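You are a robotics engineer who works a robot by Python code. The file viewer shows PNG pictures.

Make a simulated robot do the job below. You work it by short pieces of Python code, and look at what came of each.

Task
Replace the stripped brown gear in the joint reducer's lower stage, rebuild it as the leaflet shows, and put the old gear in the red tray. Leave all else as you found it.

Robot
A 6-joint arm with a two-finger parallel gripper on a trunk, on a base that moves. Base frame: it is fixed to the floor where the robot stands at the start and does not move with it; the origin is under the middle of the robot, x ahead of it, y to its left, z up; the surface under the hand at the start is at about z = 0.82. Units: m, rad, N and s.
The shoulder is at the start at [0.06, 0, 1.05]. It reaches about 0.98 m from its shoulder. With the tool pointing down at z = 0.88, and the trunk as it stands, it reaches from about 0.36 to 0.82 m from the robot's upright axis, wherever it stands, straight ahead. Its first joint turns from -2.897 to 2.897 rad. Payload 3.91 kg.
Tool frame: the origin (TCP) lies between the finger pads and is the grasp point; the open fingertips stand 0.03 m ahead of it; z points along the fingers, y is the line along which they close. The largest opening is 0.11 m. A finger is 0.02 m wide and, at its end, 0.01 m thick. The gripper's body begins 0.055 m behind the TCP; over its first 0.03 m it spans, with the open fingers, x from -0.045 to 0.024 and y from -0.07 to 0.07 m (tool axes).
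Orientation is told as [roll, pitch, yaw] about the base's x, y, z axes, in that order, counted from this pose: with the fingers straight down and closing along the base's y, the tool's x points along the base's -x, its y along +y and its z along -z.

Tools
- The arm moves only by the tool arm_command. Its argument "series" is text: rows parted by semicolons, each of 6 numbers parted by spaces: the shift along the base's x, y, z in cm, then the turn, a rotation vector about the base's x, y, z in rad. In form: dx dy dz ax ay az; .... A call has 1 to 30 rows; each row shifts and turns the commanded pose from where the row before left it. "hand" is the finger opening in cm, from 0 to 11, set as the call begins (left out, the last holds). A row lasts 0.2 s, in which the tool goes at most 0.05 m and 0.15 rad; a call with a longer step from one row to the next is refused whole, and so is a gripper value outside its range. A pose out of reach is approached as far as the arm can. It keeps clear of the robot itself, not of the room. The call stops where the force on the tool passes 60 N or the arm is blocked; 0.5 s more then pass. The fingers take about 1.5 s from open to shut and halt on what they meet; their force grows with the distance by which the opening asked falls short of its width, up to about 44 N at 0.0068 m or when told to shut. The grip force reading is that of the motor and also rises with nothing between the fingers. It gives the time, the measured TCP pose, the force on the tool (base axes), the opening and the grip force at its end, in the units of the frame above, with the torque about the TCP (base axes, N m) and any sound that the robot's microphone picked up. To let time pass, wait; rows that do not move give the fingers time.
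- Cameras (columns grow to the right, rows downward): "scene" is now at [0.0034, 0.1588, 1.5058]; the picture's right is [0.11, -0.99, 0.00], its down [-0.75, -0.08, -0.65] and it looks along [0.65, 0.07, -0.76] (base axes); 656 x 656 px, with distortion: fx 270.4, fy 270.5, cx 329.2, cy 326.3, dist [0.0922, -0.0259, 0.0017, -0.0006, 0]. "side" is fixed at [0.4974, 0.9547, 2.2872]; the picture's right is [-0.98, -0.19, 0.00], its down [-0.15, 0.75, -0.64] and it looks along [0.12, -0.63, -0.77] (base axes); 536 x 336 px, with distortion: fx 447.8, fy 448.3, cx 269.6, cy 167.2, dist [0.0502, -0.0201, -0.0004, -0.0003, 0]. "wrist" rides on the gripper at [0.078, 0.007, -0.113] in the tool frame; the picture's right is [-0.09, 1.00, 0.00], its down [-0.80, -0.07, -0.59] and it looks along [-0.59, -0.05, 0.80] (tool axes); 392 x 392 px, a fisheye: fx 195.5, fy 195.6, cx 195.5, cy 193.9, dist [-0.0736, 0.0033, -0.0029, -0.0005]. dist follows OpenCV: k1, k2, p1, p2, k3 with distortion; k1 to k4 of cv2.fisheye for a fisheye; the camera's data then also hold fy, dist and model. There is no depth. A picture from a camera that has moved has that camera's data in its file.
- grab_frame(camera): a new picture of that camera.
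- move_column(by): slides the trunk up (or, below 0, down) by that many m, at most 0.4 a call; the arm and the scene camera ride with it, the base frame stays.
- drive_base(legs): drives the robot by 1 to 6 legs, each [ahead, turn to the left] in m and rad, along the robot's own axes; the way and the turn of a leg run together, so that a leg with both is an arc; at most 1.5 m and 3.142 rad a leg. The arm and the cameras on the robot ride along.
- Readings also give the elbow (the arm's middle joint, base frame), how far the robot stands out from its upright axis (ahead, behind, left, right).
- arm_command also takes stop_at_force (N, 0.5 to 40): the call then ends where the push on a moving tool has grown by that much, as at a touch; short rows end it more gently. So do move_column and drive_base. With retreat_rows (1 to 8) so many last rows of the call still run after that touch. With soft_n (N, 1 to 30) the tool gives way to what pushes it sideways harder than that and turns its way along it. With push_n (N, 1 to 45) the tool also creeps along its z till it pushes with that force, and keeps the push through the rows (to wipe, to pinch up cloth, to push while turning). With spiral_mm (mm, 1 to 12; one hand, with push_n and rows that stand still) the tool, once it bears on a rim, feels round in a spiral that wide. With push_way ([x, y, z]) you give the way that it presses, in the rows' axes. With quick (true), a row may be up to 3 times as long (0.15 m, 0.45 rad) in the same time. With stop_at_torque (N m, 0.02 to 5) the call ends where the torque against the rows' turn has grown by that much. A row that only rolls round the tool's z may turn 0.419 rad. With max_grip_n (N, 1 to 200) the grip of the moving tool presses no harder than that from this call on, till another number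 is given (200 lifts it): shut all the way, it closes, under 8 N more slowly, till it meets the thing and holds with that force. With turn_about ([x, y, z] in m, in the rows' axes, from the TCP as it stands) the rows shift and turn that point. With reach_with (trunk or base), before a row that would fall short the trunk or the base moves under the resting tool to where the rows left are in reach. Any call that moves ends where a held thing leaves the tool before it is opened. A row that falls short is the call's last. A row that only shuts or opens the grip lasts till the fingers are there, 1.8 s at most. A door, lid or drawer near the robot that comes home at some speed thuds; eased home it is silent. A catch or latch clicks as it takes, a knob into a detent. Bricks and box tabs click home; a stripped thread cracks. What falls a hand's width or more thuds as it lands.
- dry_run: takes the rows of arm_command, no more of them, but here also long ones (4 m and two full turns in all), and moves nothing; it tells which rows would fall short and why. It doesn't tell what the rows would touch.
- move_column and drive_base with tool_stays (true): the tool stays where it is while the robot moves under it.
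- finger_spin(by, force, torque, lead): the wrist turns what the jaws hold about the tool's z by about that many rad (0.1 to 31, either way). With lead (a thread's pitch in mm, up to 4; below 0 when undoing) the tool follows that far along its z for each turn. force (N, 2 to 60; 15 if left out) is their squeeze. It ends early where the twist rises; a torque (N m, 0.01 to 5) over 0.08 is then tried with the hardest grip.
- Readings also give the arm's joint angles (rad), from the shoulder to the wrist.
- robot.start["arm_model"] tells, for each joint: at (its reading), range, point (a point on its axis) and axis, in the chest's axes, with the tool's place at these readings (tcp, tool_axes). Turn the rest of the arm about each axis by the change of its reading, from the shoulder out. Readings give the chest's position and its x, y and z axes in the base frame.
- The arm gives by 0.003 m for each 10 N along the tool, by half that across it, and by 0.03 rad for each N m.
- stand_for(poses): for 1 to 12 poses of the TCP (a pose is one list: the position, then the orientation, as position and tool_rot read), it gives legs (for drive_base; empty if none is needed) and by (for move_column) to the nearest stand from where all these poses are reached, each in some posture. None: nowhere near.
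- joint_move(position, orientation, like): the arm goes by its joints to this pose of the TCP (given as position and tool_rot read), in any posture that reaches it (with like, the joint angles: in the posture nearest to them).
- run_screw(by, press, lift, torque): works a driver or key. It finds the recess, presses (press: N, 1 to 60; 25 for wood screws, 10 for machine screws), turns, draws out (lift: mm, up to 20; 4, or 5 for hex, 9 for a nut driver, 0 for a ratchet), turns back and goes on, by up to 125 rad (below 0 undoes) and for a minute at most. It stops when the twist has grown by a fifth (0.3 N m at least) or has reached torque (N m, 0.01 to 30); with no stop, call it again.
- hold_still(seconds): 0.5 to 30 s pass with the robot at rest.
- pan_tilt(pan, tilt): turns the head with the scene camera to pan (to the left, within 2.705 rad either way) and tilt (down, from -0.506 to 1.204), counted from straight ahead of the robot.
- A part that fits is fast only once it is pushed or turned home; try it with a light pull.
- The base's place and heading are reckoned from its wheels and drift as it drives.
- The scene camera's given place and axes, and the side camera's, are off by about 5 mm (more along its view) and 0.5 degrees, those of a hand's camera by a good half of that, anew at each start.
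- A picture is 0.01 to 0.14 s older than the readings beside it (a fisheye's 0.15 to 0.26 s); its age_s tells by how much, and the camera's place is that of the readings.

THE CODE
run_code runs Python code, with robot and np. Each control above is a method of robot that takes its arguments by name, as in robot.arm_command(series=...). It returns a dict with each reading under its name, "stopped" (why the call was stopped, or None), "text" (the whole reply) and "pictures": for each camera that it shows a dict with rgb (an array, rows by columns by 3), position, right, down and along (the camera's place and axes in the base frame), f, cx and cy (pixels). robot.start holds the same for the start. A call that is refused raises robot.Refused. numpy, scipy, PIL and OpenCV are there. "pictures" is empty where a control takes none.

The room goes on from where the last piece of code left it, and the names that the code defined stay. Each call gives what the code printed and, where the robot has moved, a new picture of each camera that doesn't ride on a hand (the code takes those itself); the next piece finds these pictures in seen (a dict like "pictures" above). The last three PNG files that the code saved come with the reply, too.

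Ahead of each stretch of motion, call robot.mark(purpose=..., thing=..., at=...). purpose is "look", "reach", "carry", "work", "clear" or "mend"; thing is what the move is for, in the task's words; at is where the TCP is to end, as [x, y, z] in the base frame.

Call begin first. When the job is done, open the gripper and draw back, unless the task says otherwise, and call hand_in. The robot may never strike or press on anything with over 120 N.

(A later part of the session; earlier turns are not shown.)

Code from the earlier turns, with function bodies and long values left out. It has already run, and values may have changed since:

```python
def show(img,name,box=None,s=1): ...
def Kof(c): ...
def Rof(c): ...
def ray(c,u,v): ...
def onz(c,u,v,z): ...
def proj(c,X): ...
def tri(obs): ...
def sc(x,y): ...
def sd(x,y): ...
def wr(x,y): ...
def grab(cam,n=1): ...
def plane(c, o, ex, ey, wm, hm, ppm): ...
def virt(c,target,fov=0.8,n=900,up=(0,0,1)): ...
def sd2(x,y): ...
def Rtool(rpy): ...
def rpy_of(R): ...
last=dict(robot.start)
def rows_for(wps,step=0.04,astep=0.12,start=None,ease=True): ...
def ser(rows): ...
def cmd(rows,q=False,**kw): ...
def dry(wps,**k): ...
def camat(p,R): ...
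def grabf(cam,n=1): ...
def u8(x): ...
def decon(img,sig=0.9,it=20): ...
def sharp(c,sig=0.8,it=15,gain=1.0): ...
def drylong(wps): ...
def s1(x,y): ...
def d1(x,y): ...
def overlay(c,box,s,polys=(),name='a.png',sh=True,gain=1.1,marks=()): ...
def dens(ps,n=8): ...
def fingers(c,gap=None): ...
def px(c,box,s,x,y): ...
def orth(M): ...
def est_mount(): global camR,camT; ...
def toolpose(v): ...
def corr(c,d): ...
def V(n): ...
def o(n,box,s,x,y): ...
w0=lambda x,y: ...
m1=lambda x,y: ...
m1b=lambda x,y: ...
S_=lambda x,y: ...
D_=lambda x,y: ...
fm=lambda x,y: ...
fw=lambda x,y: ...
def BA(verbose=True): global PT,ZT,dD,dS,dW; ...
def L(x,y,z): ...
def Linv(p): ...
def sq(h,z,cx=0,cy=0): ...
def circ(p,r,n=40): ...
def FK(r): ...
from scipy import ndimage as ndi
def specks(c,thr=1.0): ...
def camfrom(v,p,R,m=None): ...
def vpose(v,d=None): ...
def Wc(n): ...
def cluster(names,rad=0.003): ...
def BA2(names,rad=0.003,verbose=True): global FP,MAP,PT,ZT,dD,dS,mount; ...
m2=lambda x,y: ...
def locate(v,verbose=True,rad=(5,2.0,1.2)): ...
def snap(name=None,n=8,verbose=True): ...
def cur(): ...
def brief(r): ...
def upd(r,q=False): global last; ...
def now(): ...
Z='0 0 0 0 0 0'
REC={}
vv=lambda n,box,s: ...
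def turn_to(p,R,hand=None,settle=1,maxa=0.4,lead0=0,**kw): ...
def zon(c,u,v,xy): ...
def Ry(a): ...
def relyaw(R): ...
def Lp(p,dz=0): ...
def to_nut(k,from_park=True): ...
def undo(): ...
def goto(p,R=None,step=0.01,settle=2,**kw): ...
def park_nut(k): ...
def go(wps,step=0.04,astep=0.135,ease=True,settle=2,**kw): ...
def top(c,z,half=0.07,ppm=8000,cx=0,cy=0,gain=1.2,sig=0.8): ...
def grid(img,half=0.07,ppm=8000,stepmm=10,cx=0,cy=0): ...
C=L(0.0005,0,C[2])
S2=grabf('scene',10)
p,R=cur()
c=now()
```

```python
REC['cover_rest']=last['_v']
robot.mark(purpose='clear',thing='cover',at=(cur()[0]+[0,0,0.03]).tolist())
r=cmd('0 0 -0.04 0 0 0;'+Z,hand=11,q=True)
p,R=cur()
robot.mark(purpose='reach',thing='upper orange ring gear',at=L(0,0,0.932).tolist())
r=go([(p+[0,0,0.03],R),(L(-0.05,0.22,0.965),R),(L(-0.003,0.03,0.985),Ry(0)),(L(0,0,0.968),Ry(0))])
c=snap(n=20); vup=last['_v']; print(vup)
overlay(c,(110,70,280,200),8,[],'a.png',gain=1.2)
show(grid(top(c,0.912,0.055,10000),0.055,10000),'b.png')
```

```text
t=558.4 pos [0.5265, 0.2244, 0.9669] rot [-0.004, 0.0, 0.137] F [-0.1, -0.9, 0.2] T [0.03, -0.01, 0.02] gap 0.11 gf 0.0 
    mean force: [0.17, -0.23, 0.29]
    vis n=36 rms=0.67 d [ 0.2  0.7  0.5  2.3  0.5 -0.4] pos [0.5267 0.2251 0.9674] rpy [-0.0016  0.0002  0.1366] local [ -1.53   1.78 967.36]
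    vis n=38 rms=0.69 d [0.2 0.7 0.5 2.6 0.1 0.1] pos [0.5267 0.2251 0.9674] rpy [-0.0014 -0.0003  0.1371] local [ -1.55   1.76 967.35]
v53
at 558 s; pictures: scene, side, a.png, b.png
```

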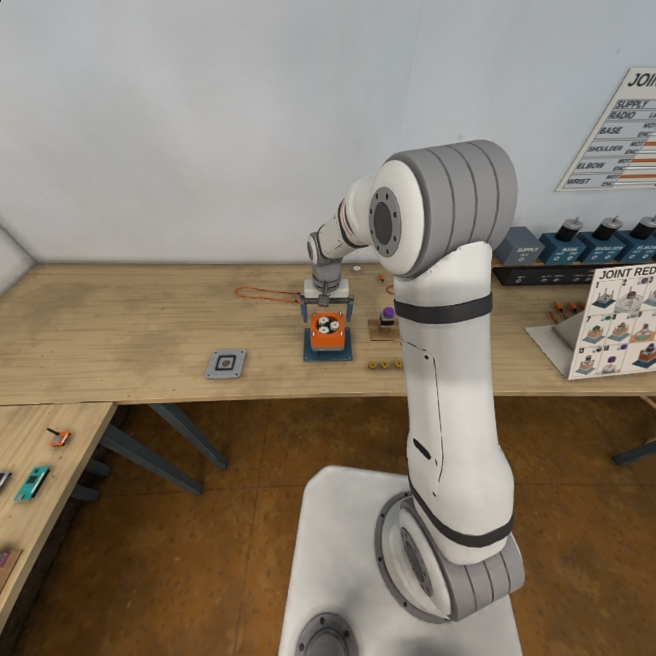

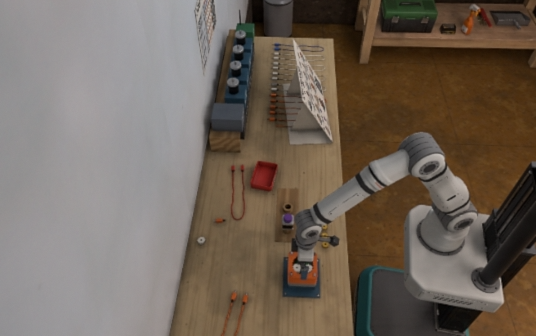

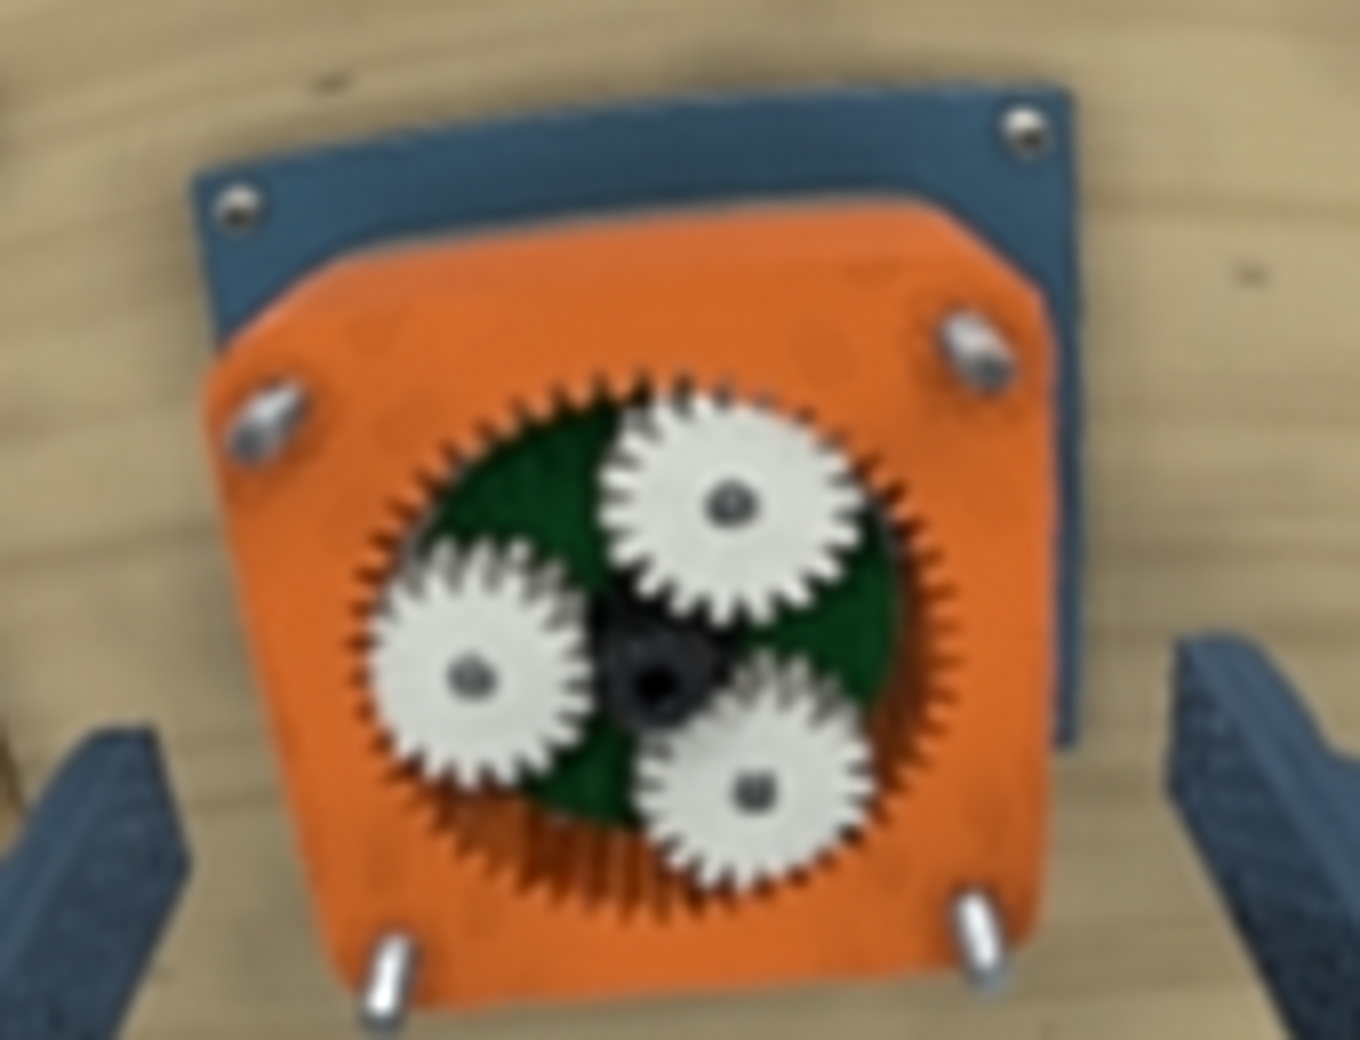

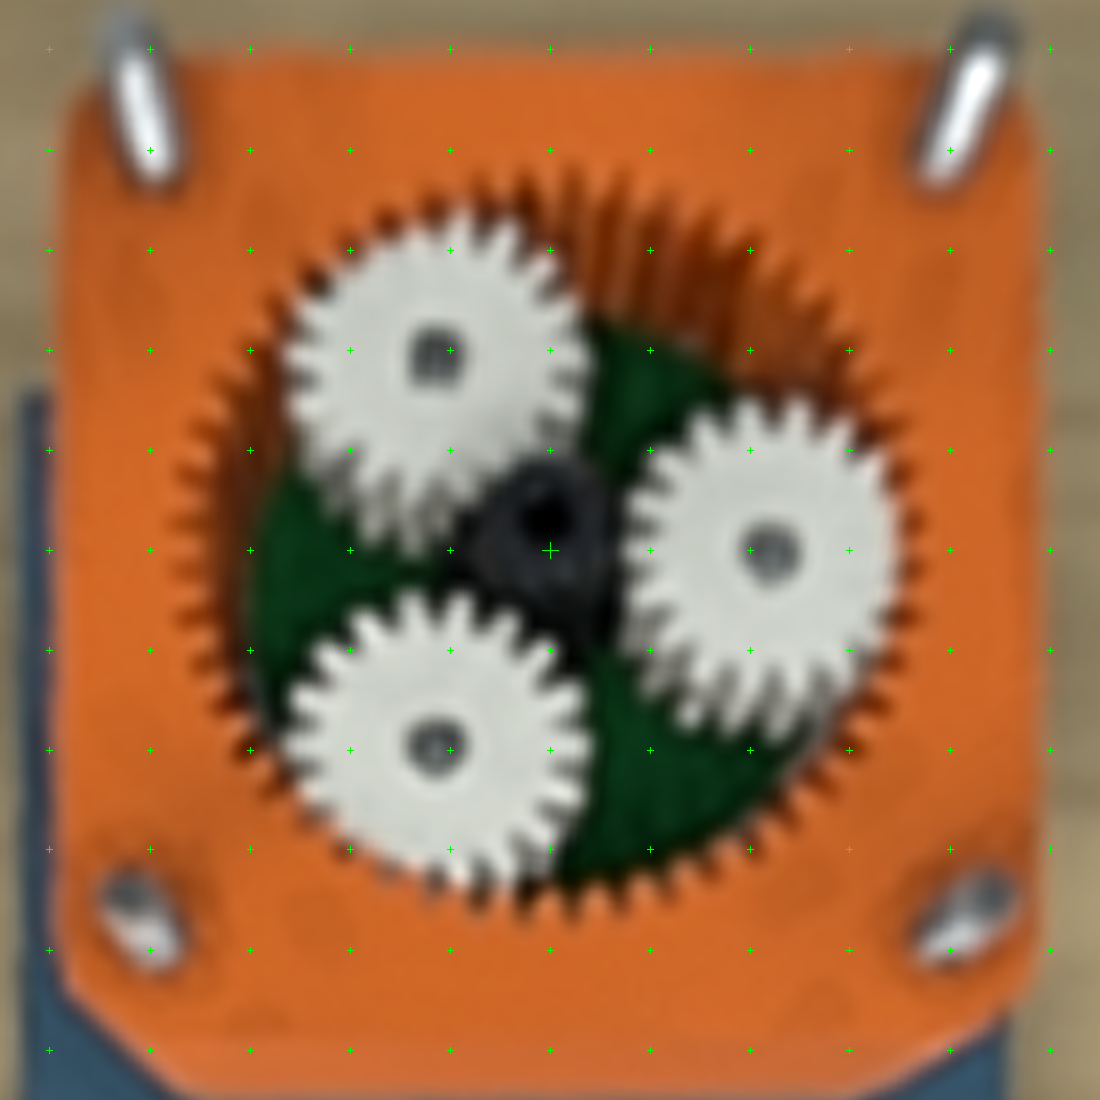

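```python
r=goto(L(0.0005,-0.0003,0.932),Ry(0),step=0.012)
r=cmd(Z+';'+Z,hand=0)
REC['ring2_seat']=last['_v']
assert abs(r['ft_force'][1])<8
robot.mark(purpose='carry',thing='upper ring gear to the bench',at=L(-0.07,0.165,0.858).tolist())
r=cmd('0 0 0.2 0 0 0; 0 0 0.3 0 0 0;'+'0 0 0.5 0 0 0;'*8+Z+';'+Z,stop_at_force=12)
c=now()
overlay(c,(70,40,330,215),5,[],'a.png',gain=1.2)
S2=grabf('scene',10); show(sharp(S2,0.7,12,1.3)['rgb'],'b.png',(290,285,370,370),12)
```

```text
t=559.6 pos [0.5302, 0.2219, 0.9309] rot [-0.004, 0.0, 0.137] F [-0.3, -0.5, -0.9] T [0.01, 0.02, -0.02] gap 0.11 gf 0.1 
    mean force: [-0.26, 0.09, -0.39]
    vis n=30 rms=0.58 d [ 0.   0.4 -0.1 -1.1  0.5 -0.7] pos [0.5302 0.2223 0.9308] rpy [-0.0051  0.0007  0.1363] local [  1.56  -1.49 930.77]
t=560.7 pos [0.5301, 0.2239, 0.9314] rot [-0.004, 0.0, 0.137] F [-1.0, 3.0, 0.1] T [-0.01, -0.02, -0.03] gap 0.0974 gf 43.4 
    mean force: [-0.44, 2.09, 0.36]
    vis n=29 rms=0.80 d [-0.3 -0.4 -0.   0.3 -0.5 -0.2] pos [0.5298 0.2235 0.9314] rpy [-0.0038 -0.0006  0.1368] local [  1.35  -0.24 931.37]
t=563.3 pos [0.5292, 0.2223, 0.9771] rot [-0.004, 0.0, 0.137] F [-0.2, 0.0, -0.9] T [-0.01, 0.03, -0.01] gap 0.0974 gf 43.7 
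    mean force: [-0.22, -0.06, -1.32]
    vis n=38 rms=0.67 d [ 0.  -0.2  0.3  0.   0.1 -0.1] pos [0.5292 0.2221 0.9774] rpy [-0.0039  0.0001  0.1369] local [  0.52  -1.54 977.39]
at 563 s; pictures: scene, side, a.png, b.png
```

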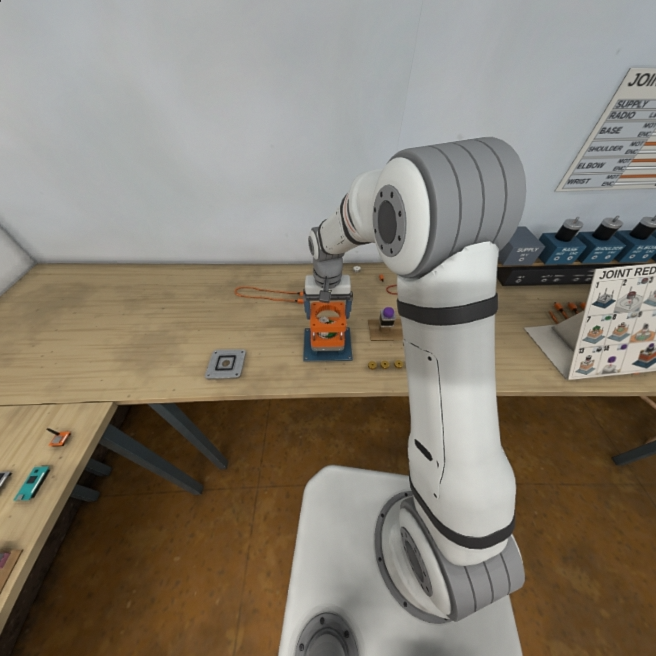

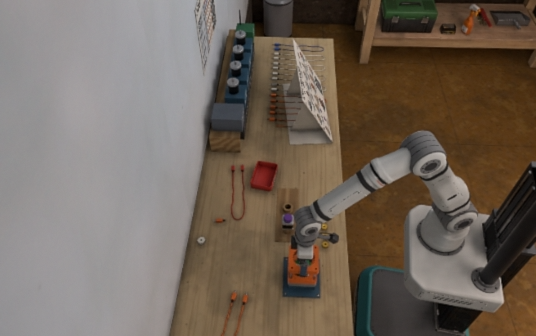

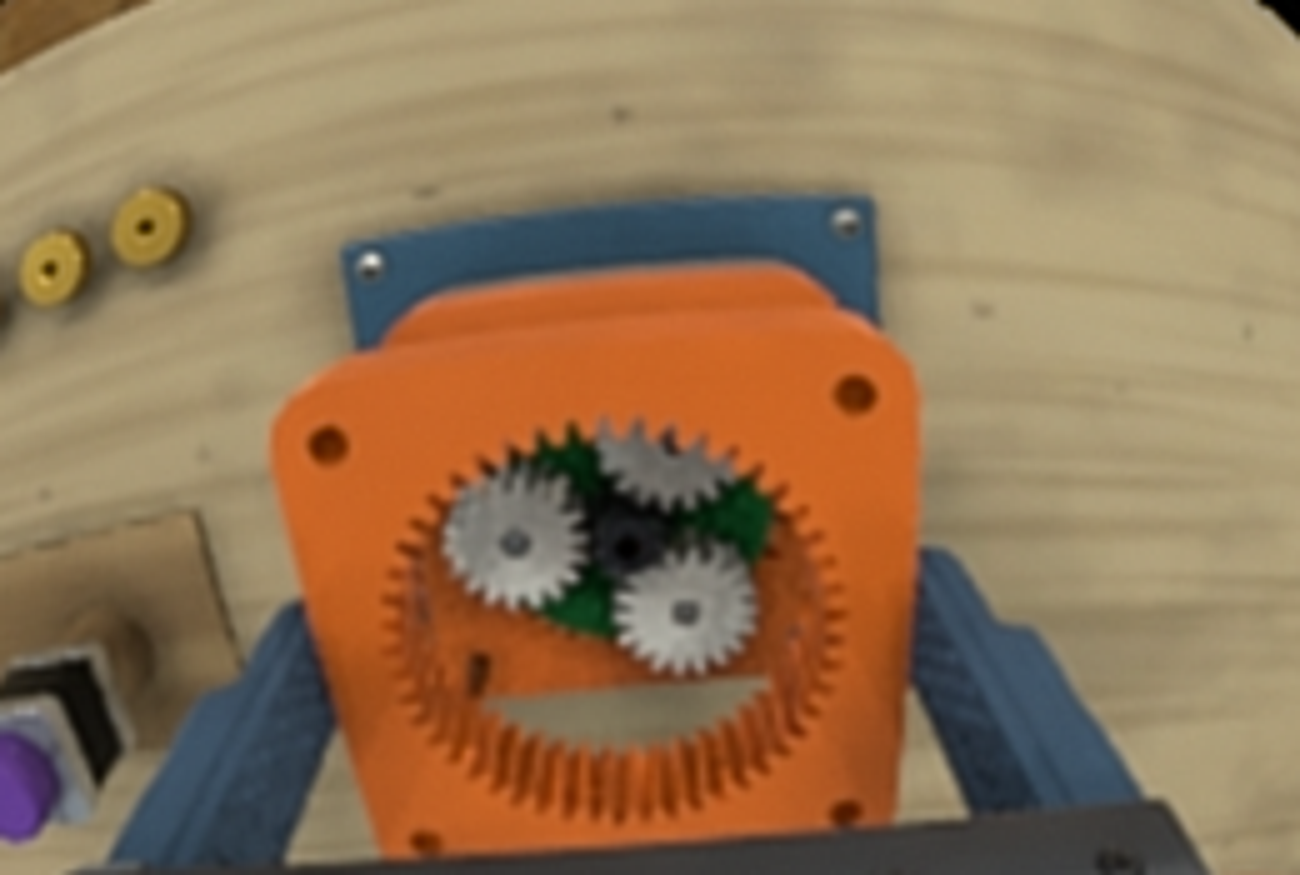

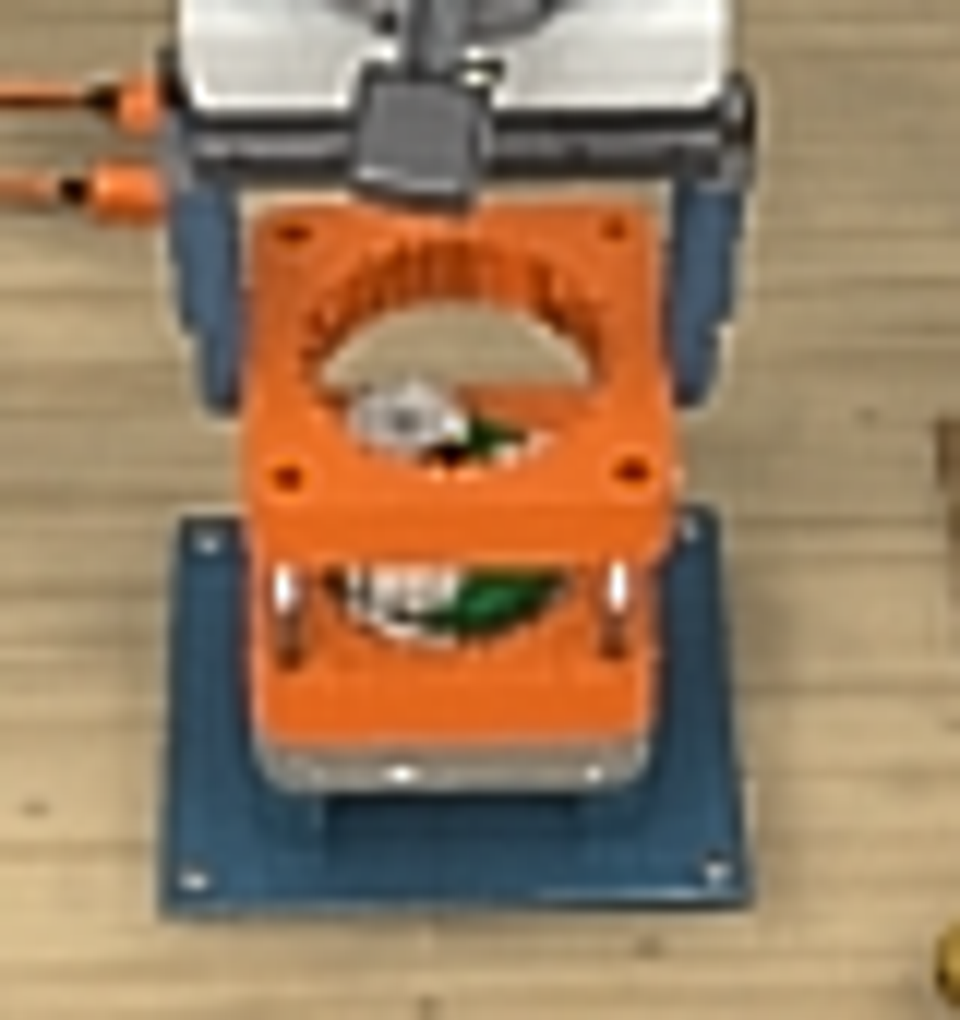

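```python
REC['ring2_lift']=last['_v']
p,R=cur()
r=go([(p+[0,0.003,0.010],R),(L(-0.04,0.11,0.99),R),(L(-0.068,0.16,0.93),Ry(0)),(L(-0.07,0.165,0.868),Ry(0))],settle=0)
r=cmd('0 0 -0.3 0 0 0;'*7,stop_at_force=3)
c=now()
overlay(c,(0,20,392,215),3.5,[],'a.png',gain=1.2)
D2=grabf('side',10); show(sharp(D2,0.7,12,1.5)['rgb'],'b.png',(270,235,340,305),14)
```

```text
t=565.4 pos [0.4372, 0.3786, 0.8686] rot [0.001, 0.003, 0.135] F [0.2, -0.1, -1.0] T [-0.01, 0.0, 0.0] gap 0.0974 gf 43.9 
    vis n=7 rms=0.71 d [ 0.3 -0.5  0.5 -0.6 -0.4  1.1] pos [0.4375 0.3781 0.8691] rpy [0.0004 0.0026 0.1361] local [-69.   165.46 869.07]
t=567.0 pos [0.438, 0.3765, 0.8581] rot [-0.001, 0.003, 0.135] F [0.0, 0.3, -0.8] T [-0.01, 0.0, 0.04] gap 0.0974 gf 44.0 STOP:stopped in row 5: the force on the tool changed by as much as was asked; the commanded pose now lies on the row's line, as far along as the tool got
    stopped in row 5: the force on the tool changed by as much as was asked; the commanded pose now lies on the row's line, as far along as the tool got
    vis n=7 rms=0.75 d [ 0.6  1.4  0.8  0.9 -0.6  0.1] pos [0.4386 0.3779 0.8589] rpy [-0.0001  0.0022  0.1351] local [-67.98 165.11 858.87]
at 567 s; pictures: scene, side, a.png, b.png
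```

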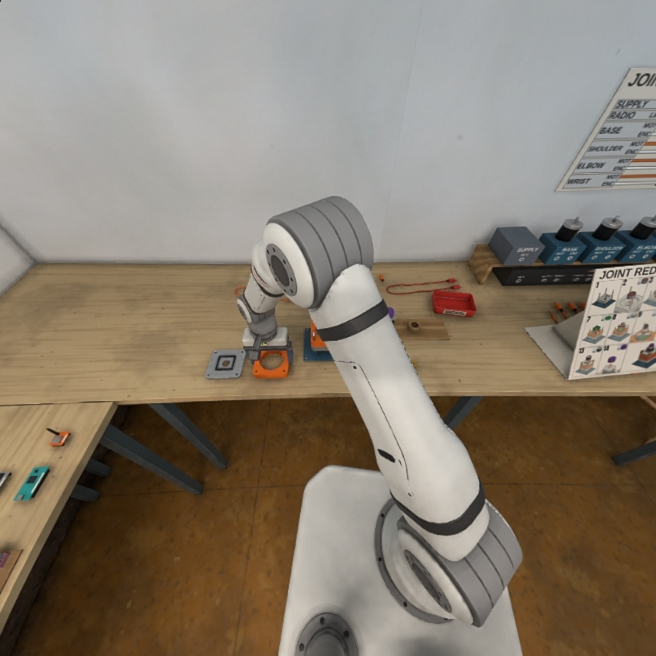

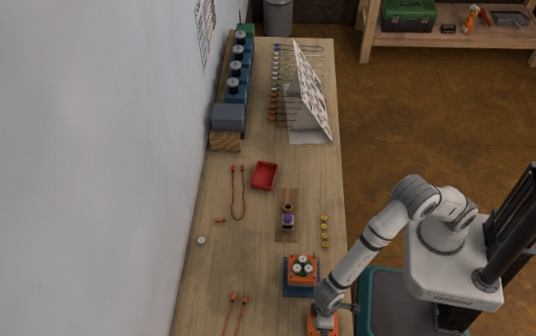

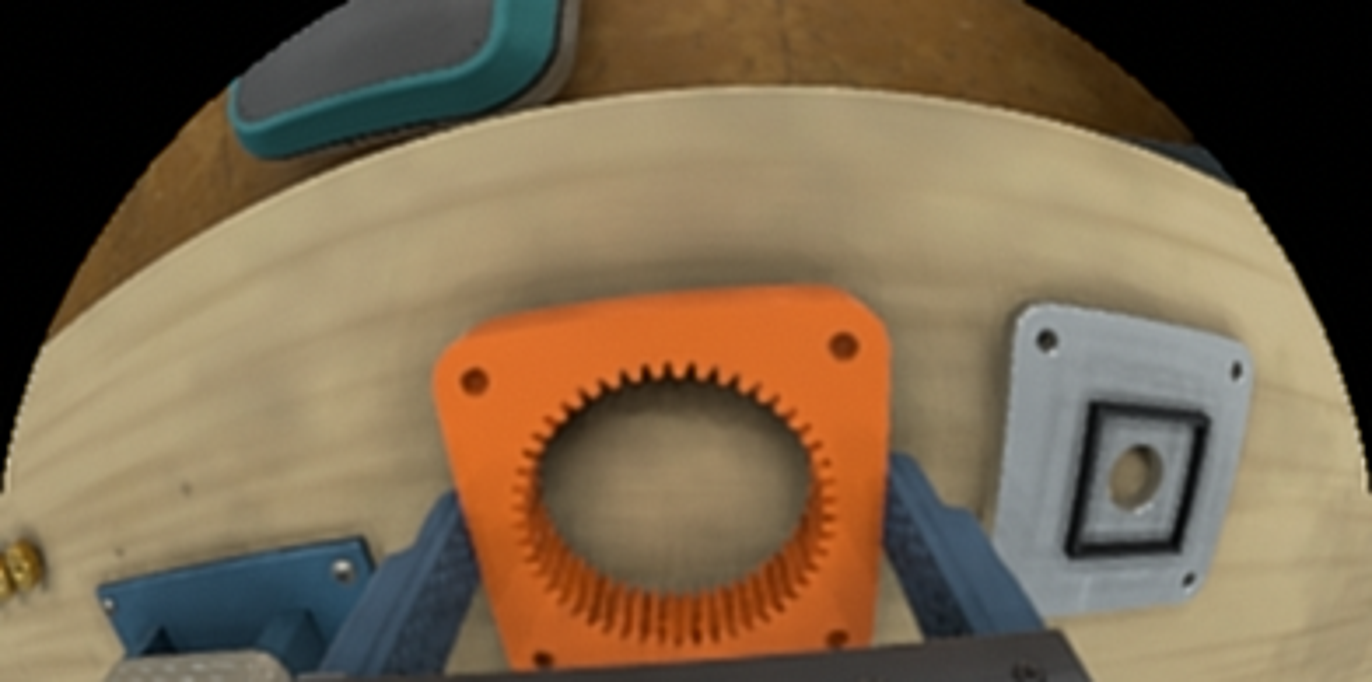

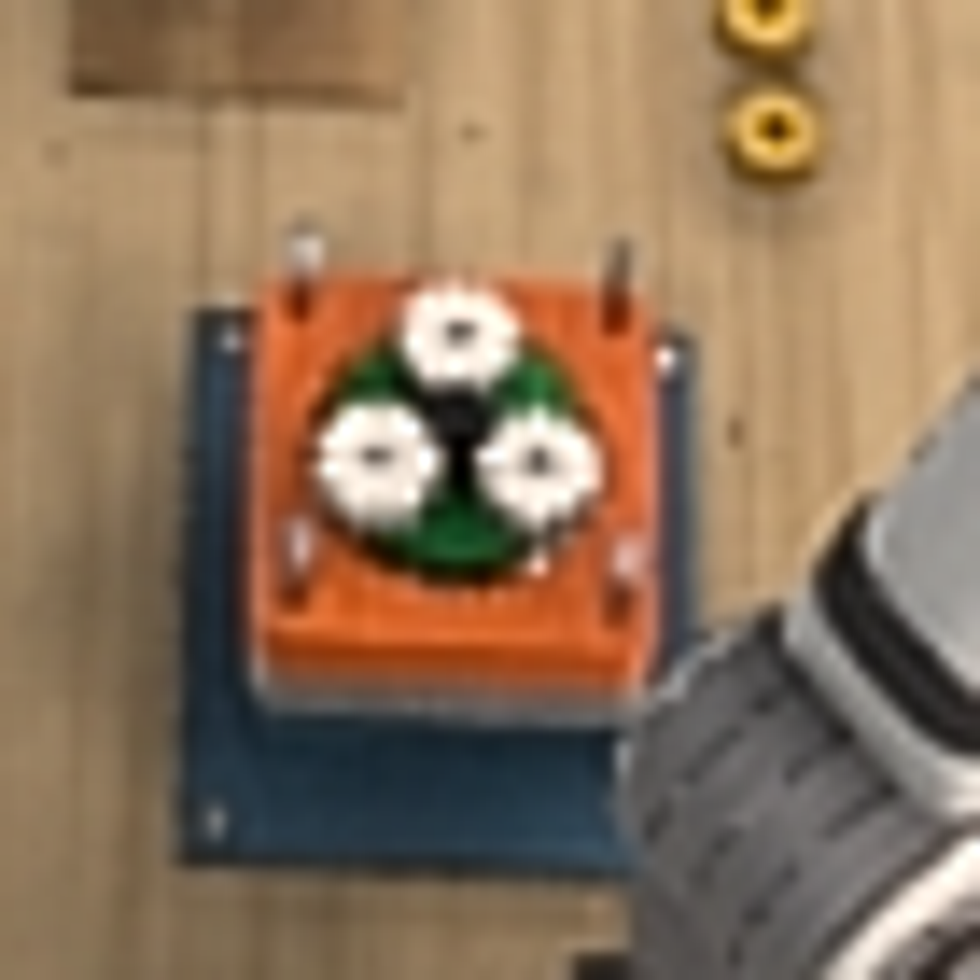

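```python
REC['ring2_rest']=last['_v']
robot.mark(purpose='clear',thing='upper ring gear',at=(cur()[0]+[0,0,0.03]).tolist())
r=cmd('0 0 -0.03 0 0 0;'+Z,hand=11,q=True)
p,R=cur()
robot.mark(purpose='reach',thing='black sun gear',at=L(0,0,0.944).tolist())
r=go([(p+[0,0,0.04],R),(L(-0.06,0.14,0.97),R),(L(-0.02,0.02,0.985),Ry(0)),(L(-0.012,0,0.975),Ry(0))])
c=snap(n=20); vup2=last['_v']; print(vup2)
overlay(c,(120,80,270,200),9,[],'a.png',gain=1.3)
S2=grabf('scene',20); show(sharp(S2,0.7,15,1.3)['rgb'],'b.png',(300,305,356,360),18)
show(grid(top(c,0.912,0.055,10000),0.055,10000),'c.png')
```

```text
t=569.8 pos [0.5181, 0.2212, 0.9742] rot [0.001, 0.003, 0.135] F [0.2, -0.3, -0.6] T [-0.02, 0.02, 0.02] gap 0.1102 gf 0.0 
    mean force: [0.36, -0.04, -0.12]
    vis n=31 rms=0.53 d [-0.8 -0.1 -0.5  1.8  0.3  1.8] pos [0.5173 0.2211 0.9737] rpy [0.0028 0.0031 0.1368] local [-11.41  -0.99 973.74]
    vis n=34 rms=0.68 d [-0.8 -0.2 -0.4  1.9  0.5  1.7] pos [0.5173 0.221  0.9738] rpy [0.003  0.0032 0.1367] local [-11.4   -1.03 973.82]
v61
at 570 s; pictures: scene, side, a.png, b.png, c.png
```

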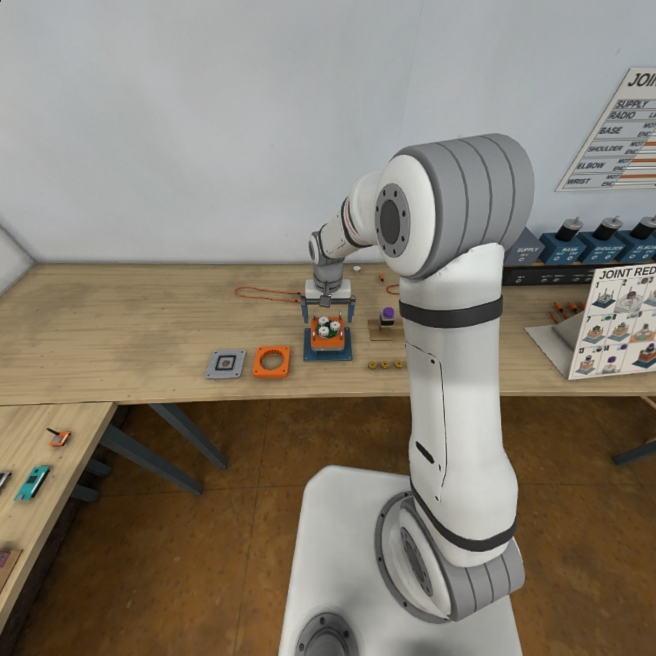

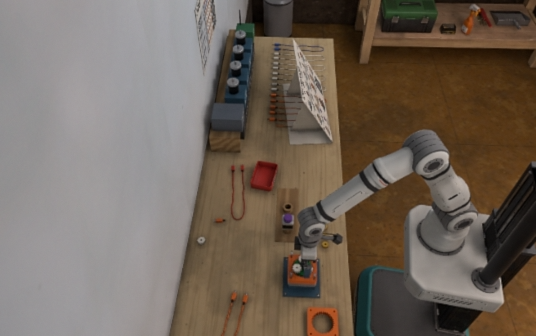

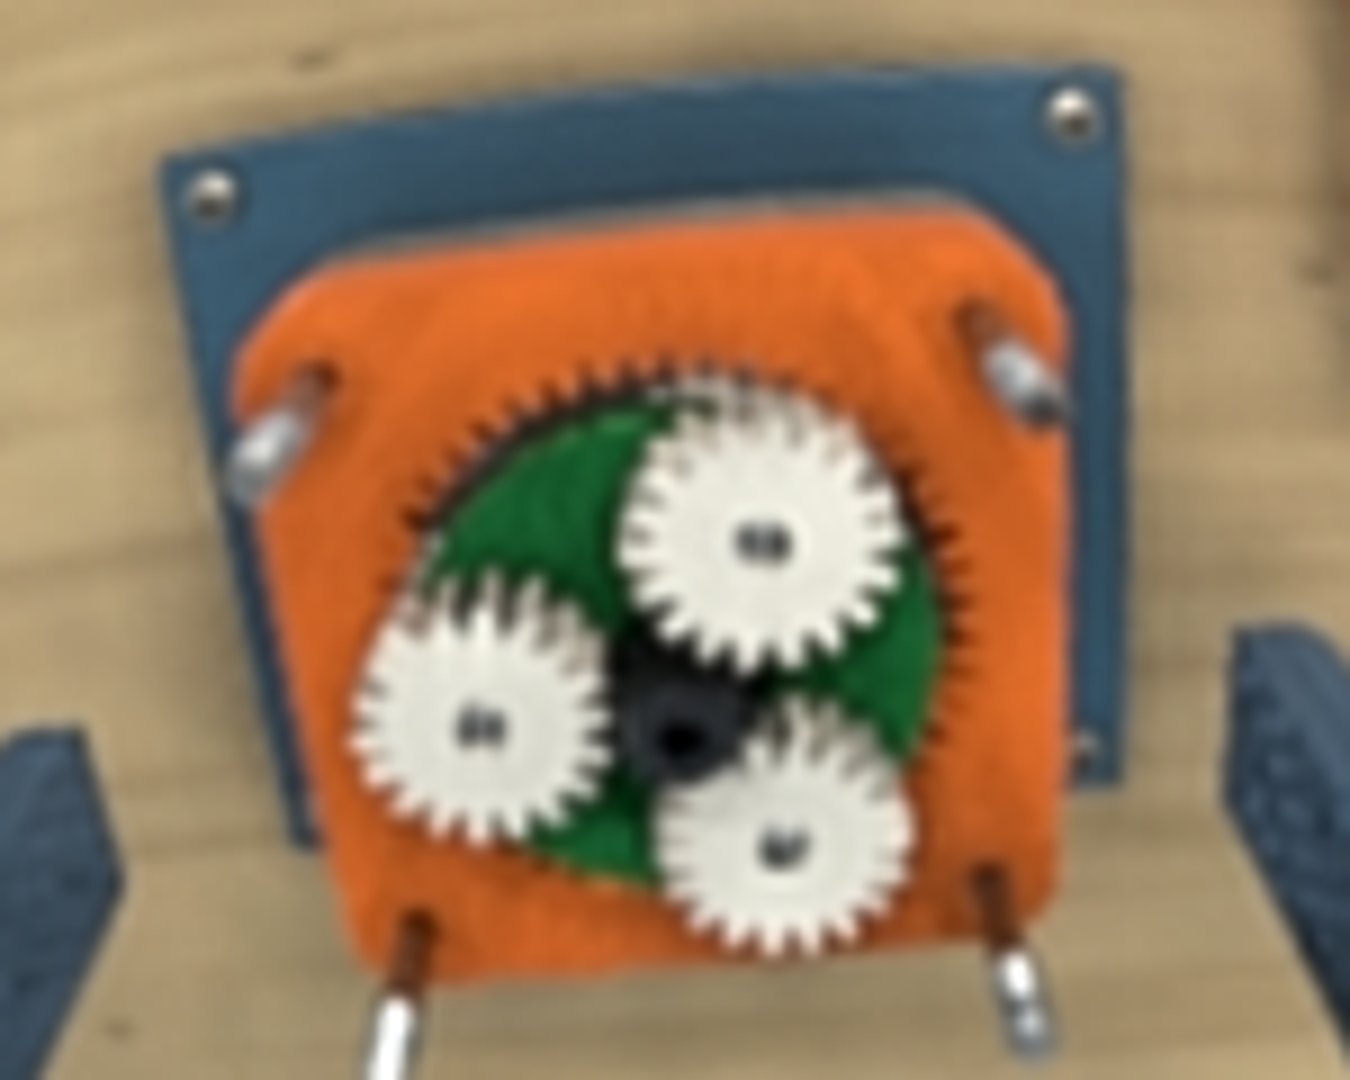

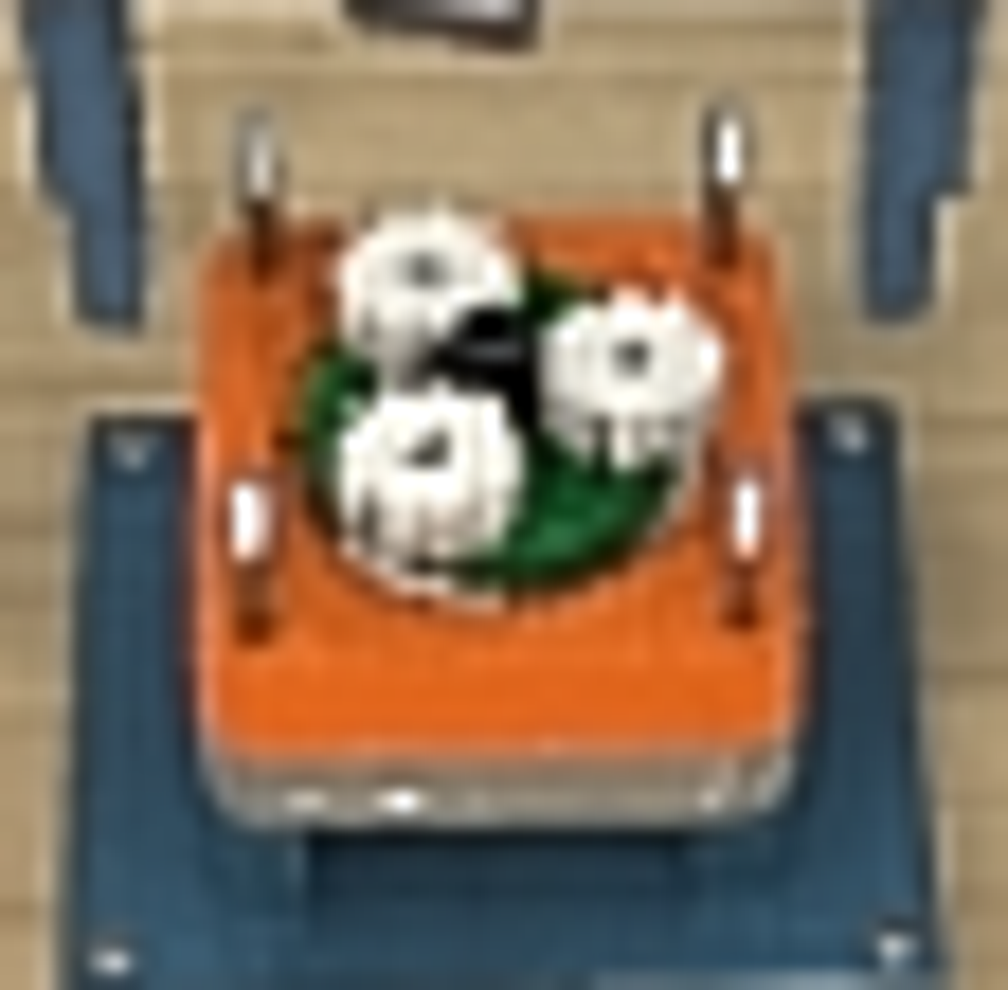

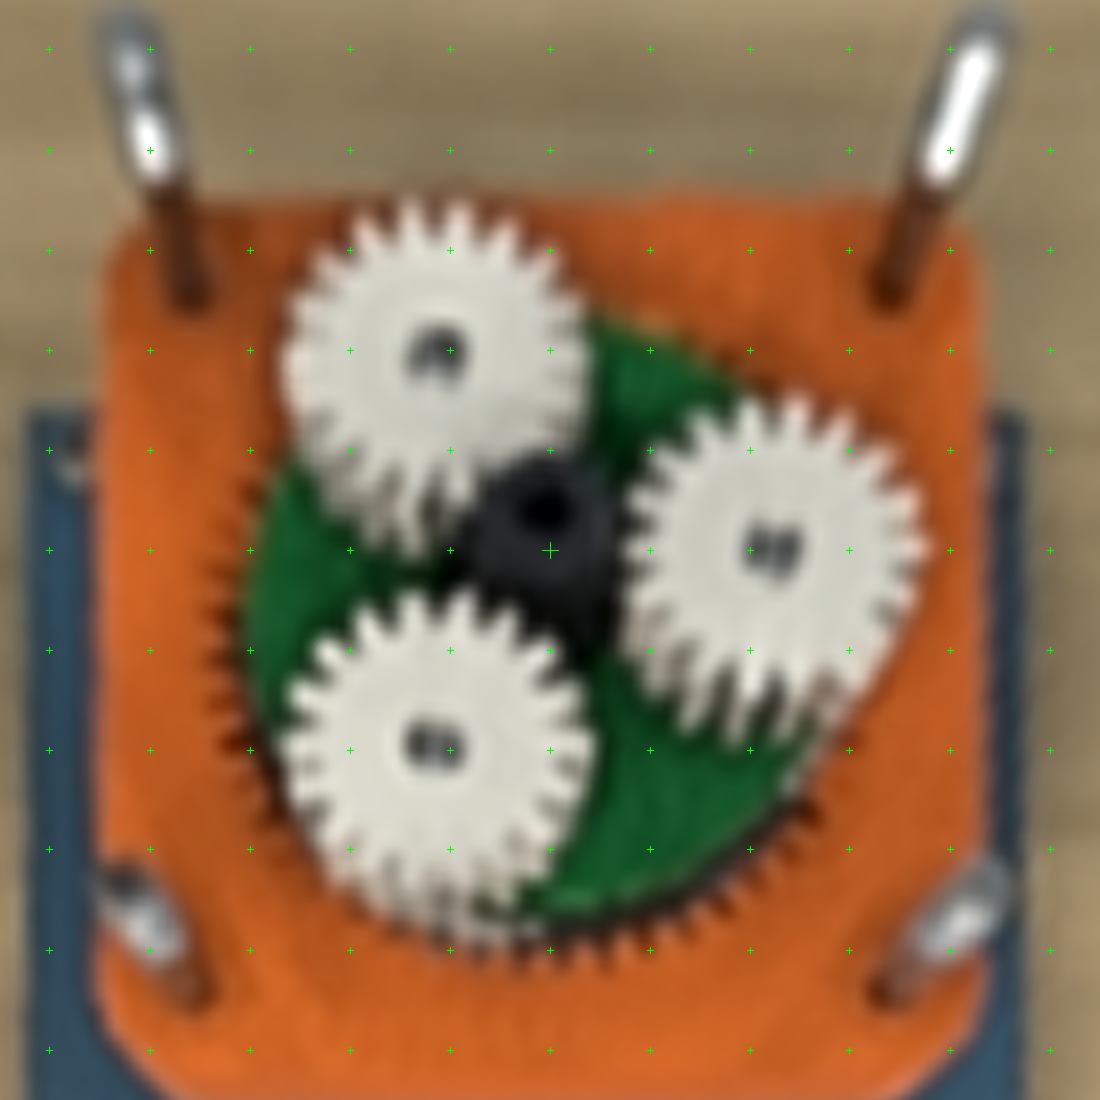

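```python
c=Wc(vup2)
def green_edge(c):
    rgb=c['rgb']; out=[]
    for a in np.arange(0,360,3):
        rr=np.arange(0.026,0.040,0.0001); X=np.array([L(r_*np.cos(np.radians(a)),r_*np.sin(np.radians(a)),0.899) for r_ in rr]); q=proj(c,X)
        v=np.stack([ndi.map_coordinates(rgb[...,k],[q[:,1],q[:,0]],order=1) for k in range(3)],1)
        g=v[:,1]-v[:,0]
        if g[:10].min()>12 and v[:10,0].max()<50:
            i=np.argmax(v[:,1]<0) if False else None
            out.append((a,rr,v))
    return out
polys=[(circ(L(0,0,0.899),0.033,80),'red'),(circ(L(0,0,0.8925),0.033,80),'yellow'),(circ(L(0,0,0.8925),0.0345,80),'cyan'),(circ(L(0,0,0.8925),0.038,80),'cyan'),(sq(0.0488,0.8925),'lime')]
PL={'R':(0,-0.0225),'BL':(0.0195,0.01125),'FL':(-0.0195,0.01125)}
polys+=[(circ(L(x,y,z),0.015),'blue') for x,y in PL.values() for z in (0.912,)]+[(circ(L(0,0,0.919),0.007),'white')]
overlay(c,(145,105,245,195),13,polys,'a.png',gain=1.5)
overlay(corr(S2,dS),(305,308,351,352),22,polys,'b.png',gain=1.4)
overlay(corr(D2,dD),(283,248,323,290),24,polys,'c.png',gain=1.6)
```

```text
at 570 s; pictures: a.png, b.png, c.png
```

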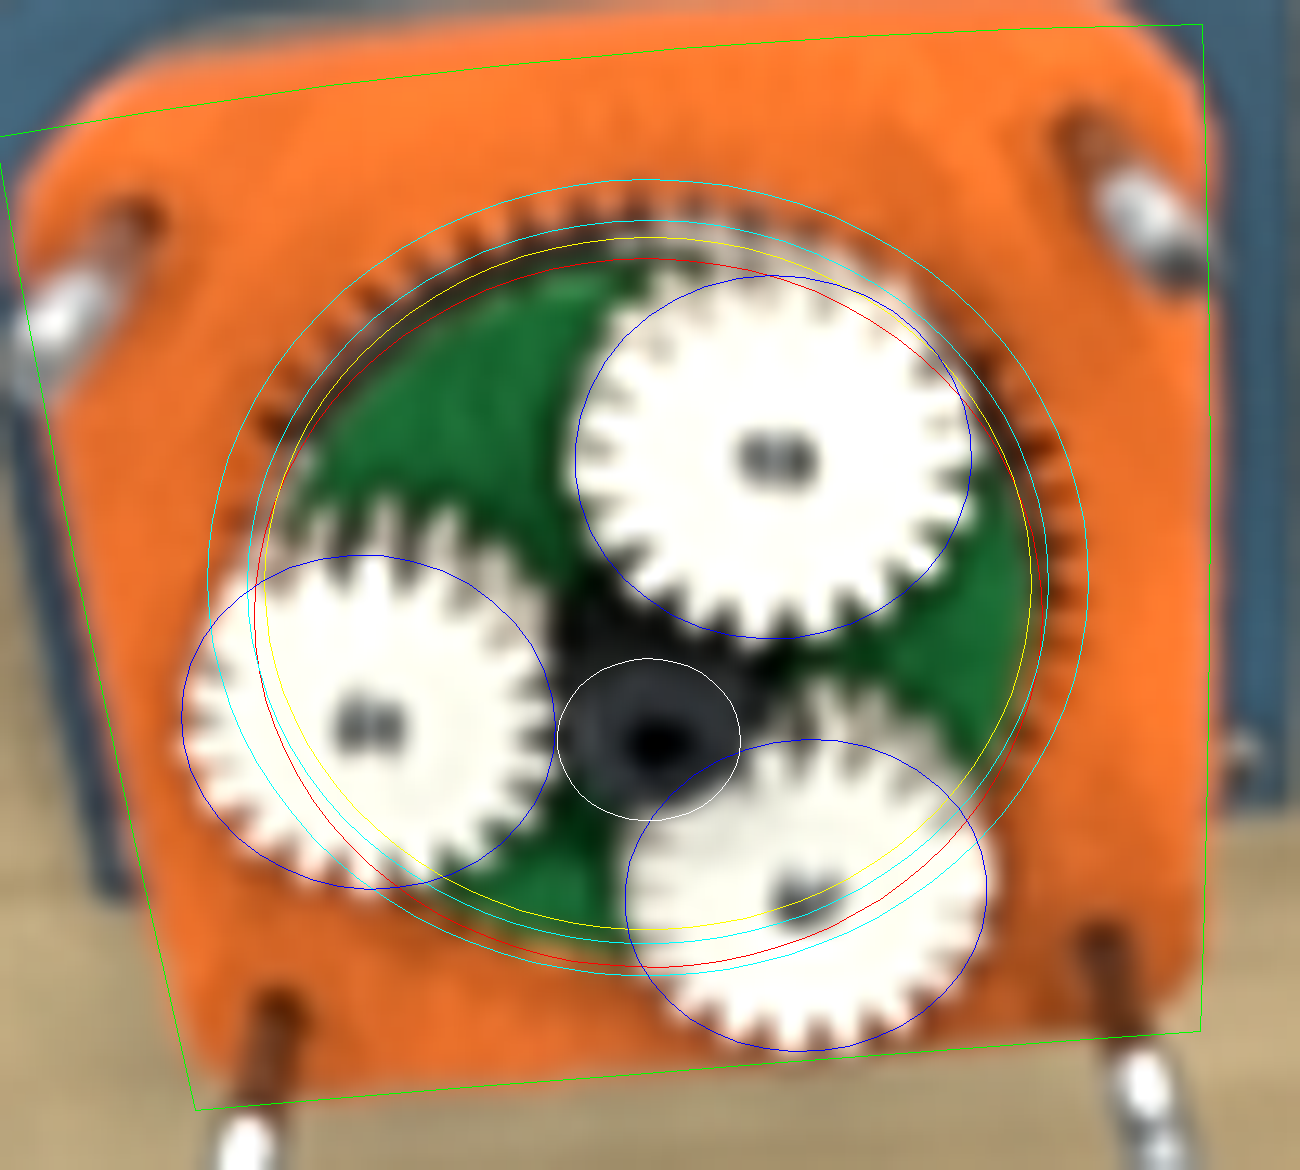

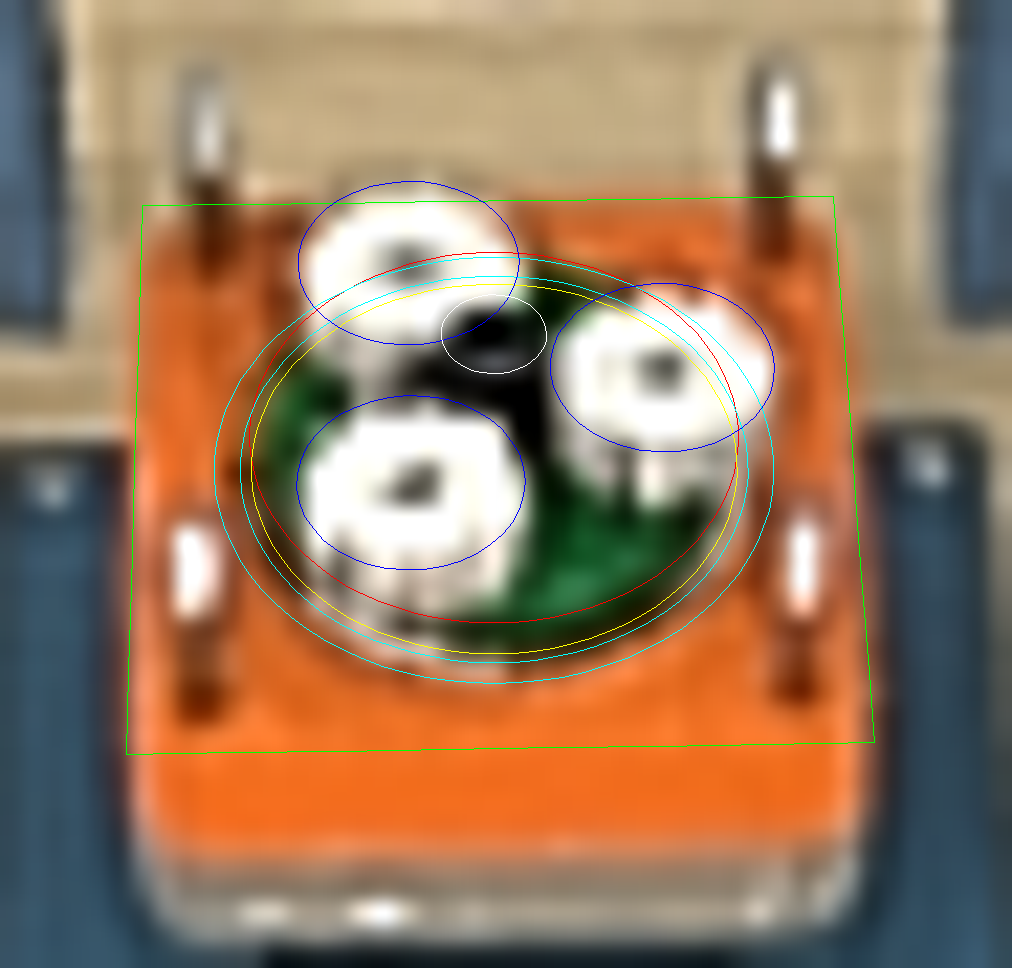

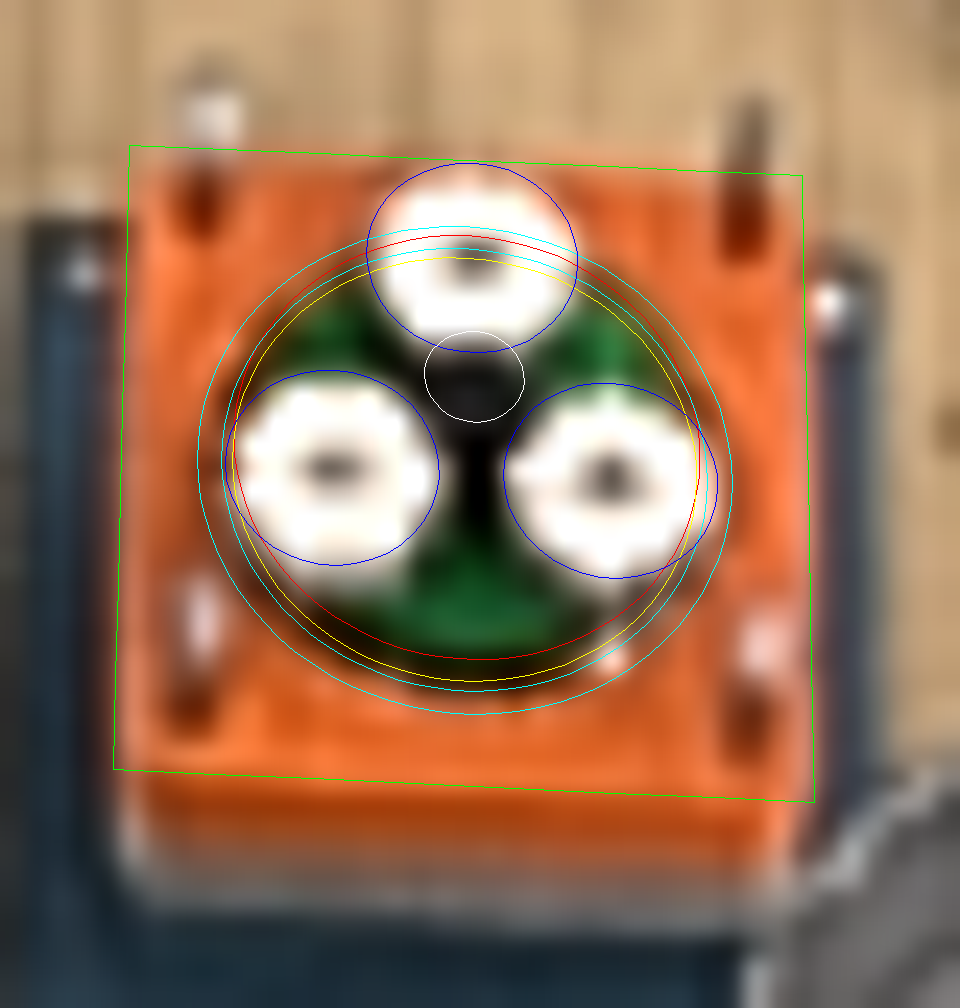

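```python
robot.mark(purpose='reach',thing='green carrier with the upper gears',at=L(0,-0.0095,0.924).tolist())
H=np.pi/2
r=go([(L(0,-0.0095,0.968),Ry(H*0.97)),(L(0,-0.0095,0.95),Ry(H))],step=0.015,astep=0.145,hand=7.8)
c=snap(n=20); vup3=last['_v']; print(vup3)
polys=[(circ(L(0,0,0.899),0.032,80),'red'),(circ(L(0,0,0.8925),0.038,80),'cyan'),(sq(0.0488,0.8925),'lime')]
polys+=[(circ(L(x,y,z),0.015),'blue') for x,y in PL.values() for z in (0.912,)]+[(circ(L(0,0,0.919),0.007),'white')]
overlay(c,(125,105,265,210),10,polys,'a.png',gain=1.3)
show(grid(top(c,0.912,0.055,10000),0.055,10000),'b.png')
show(grid(top(c,0.899,0.055,10000),0.055,10000),'c.png')
```

```text
t=572.9 pos [0.5286, 0.2152, 0.9518] rot [-0.003, -0.005, 1.704] F [1.0, 0.3, 0.4] T [-0.01, -0.03, -0.02] gap 0.0778 gf 0.0 
    mean force: [-0.15, 0.1, 0.02]
    vis n=15 rms=0.73 d [-0.2 -0.3 -1.5 -0.5  1.2  2.9] pos [0.5284 0.2149 0.9503] rpy [-0.0017 -0.0047  1.7069] local [ -1.26  -8.6  950.34]
    vis n=15 rms=0.58 d [-0.2 -0.3 -1.3 -0.6  1.3  3. ] pos [0.5284 0.2149 0.9505] rpy [-0.0016 -0.0046  1.707 ] local [ -1.29  -8.59 950.46]
v63
at 573 s; pictures: scene, side, a.png, b.png, c.png
```

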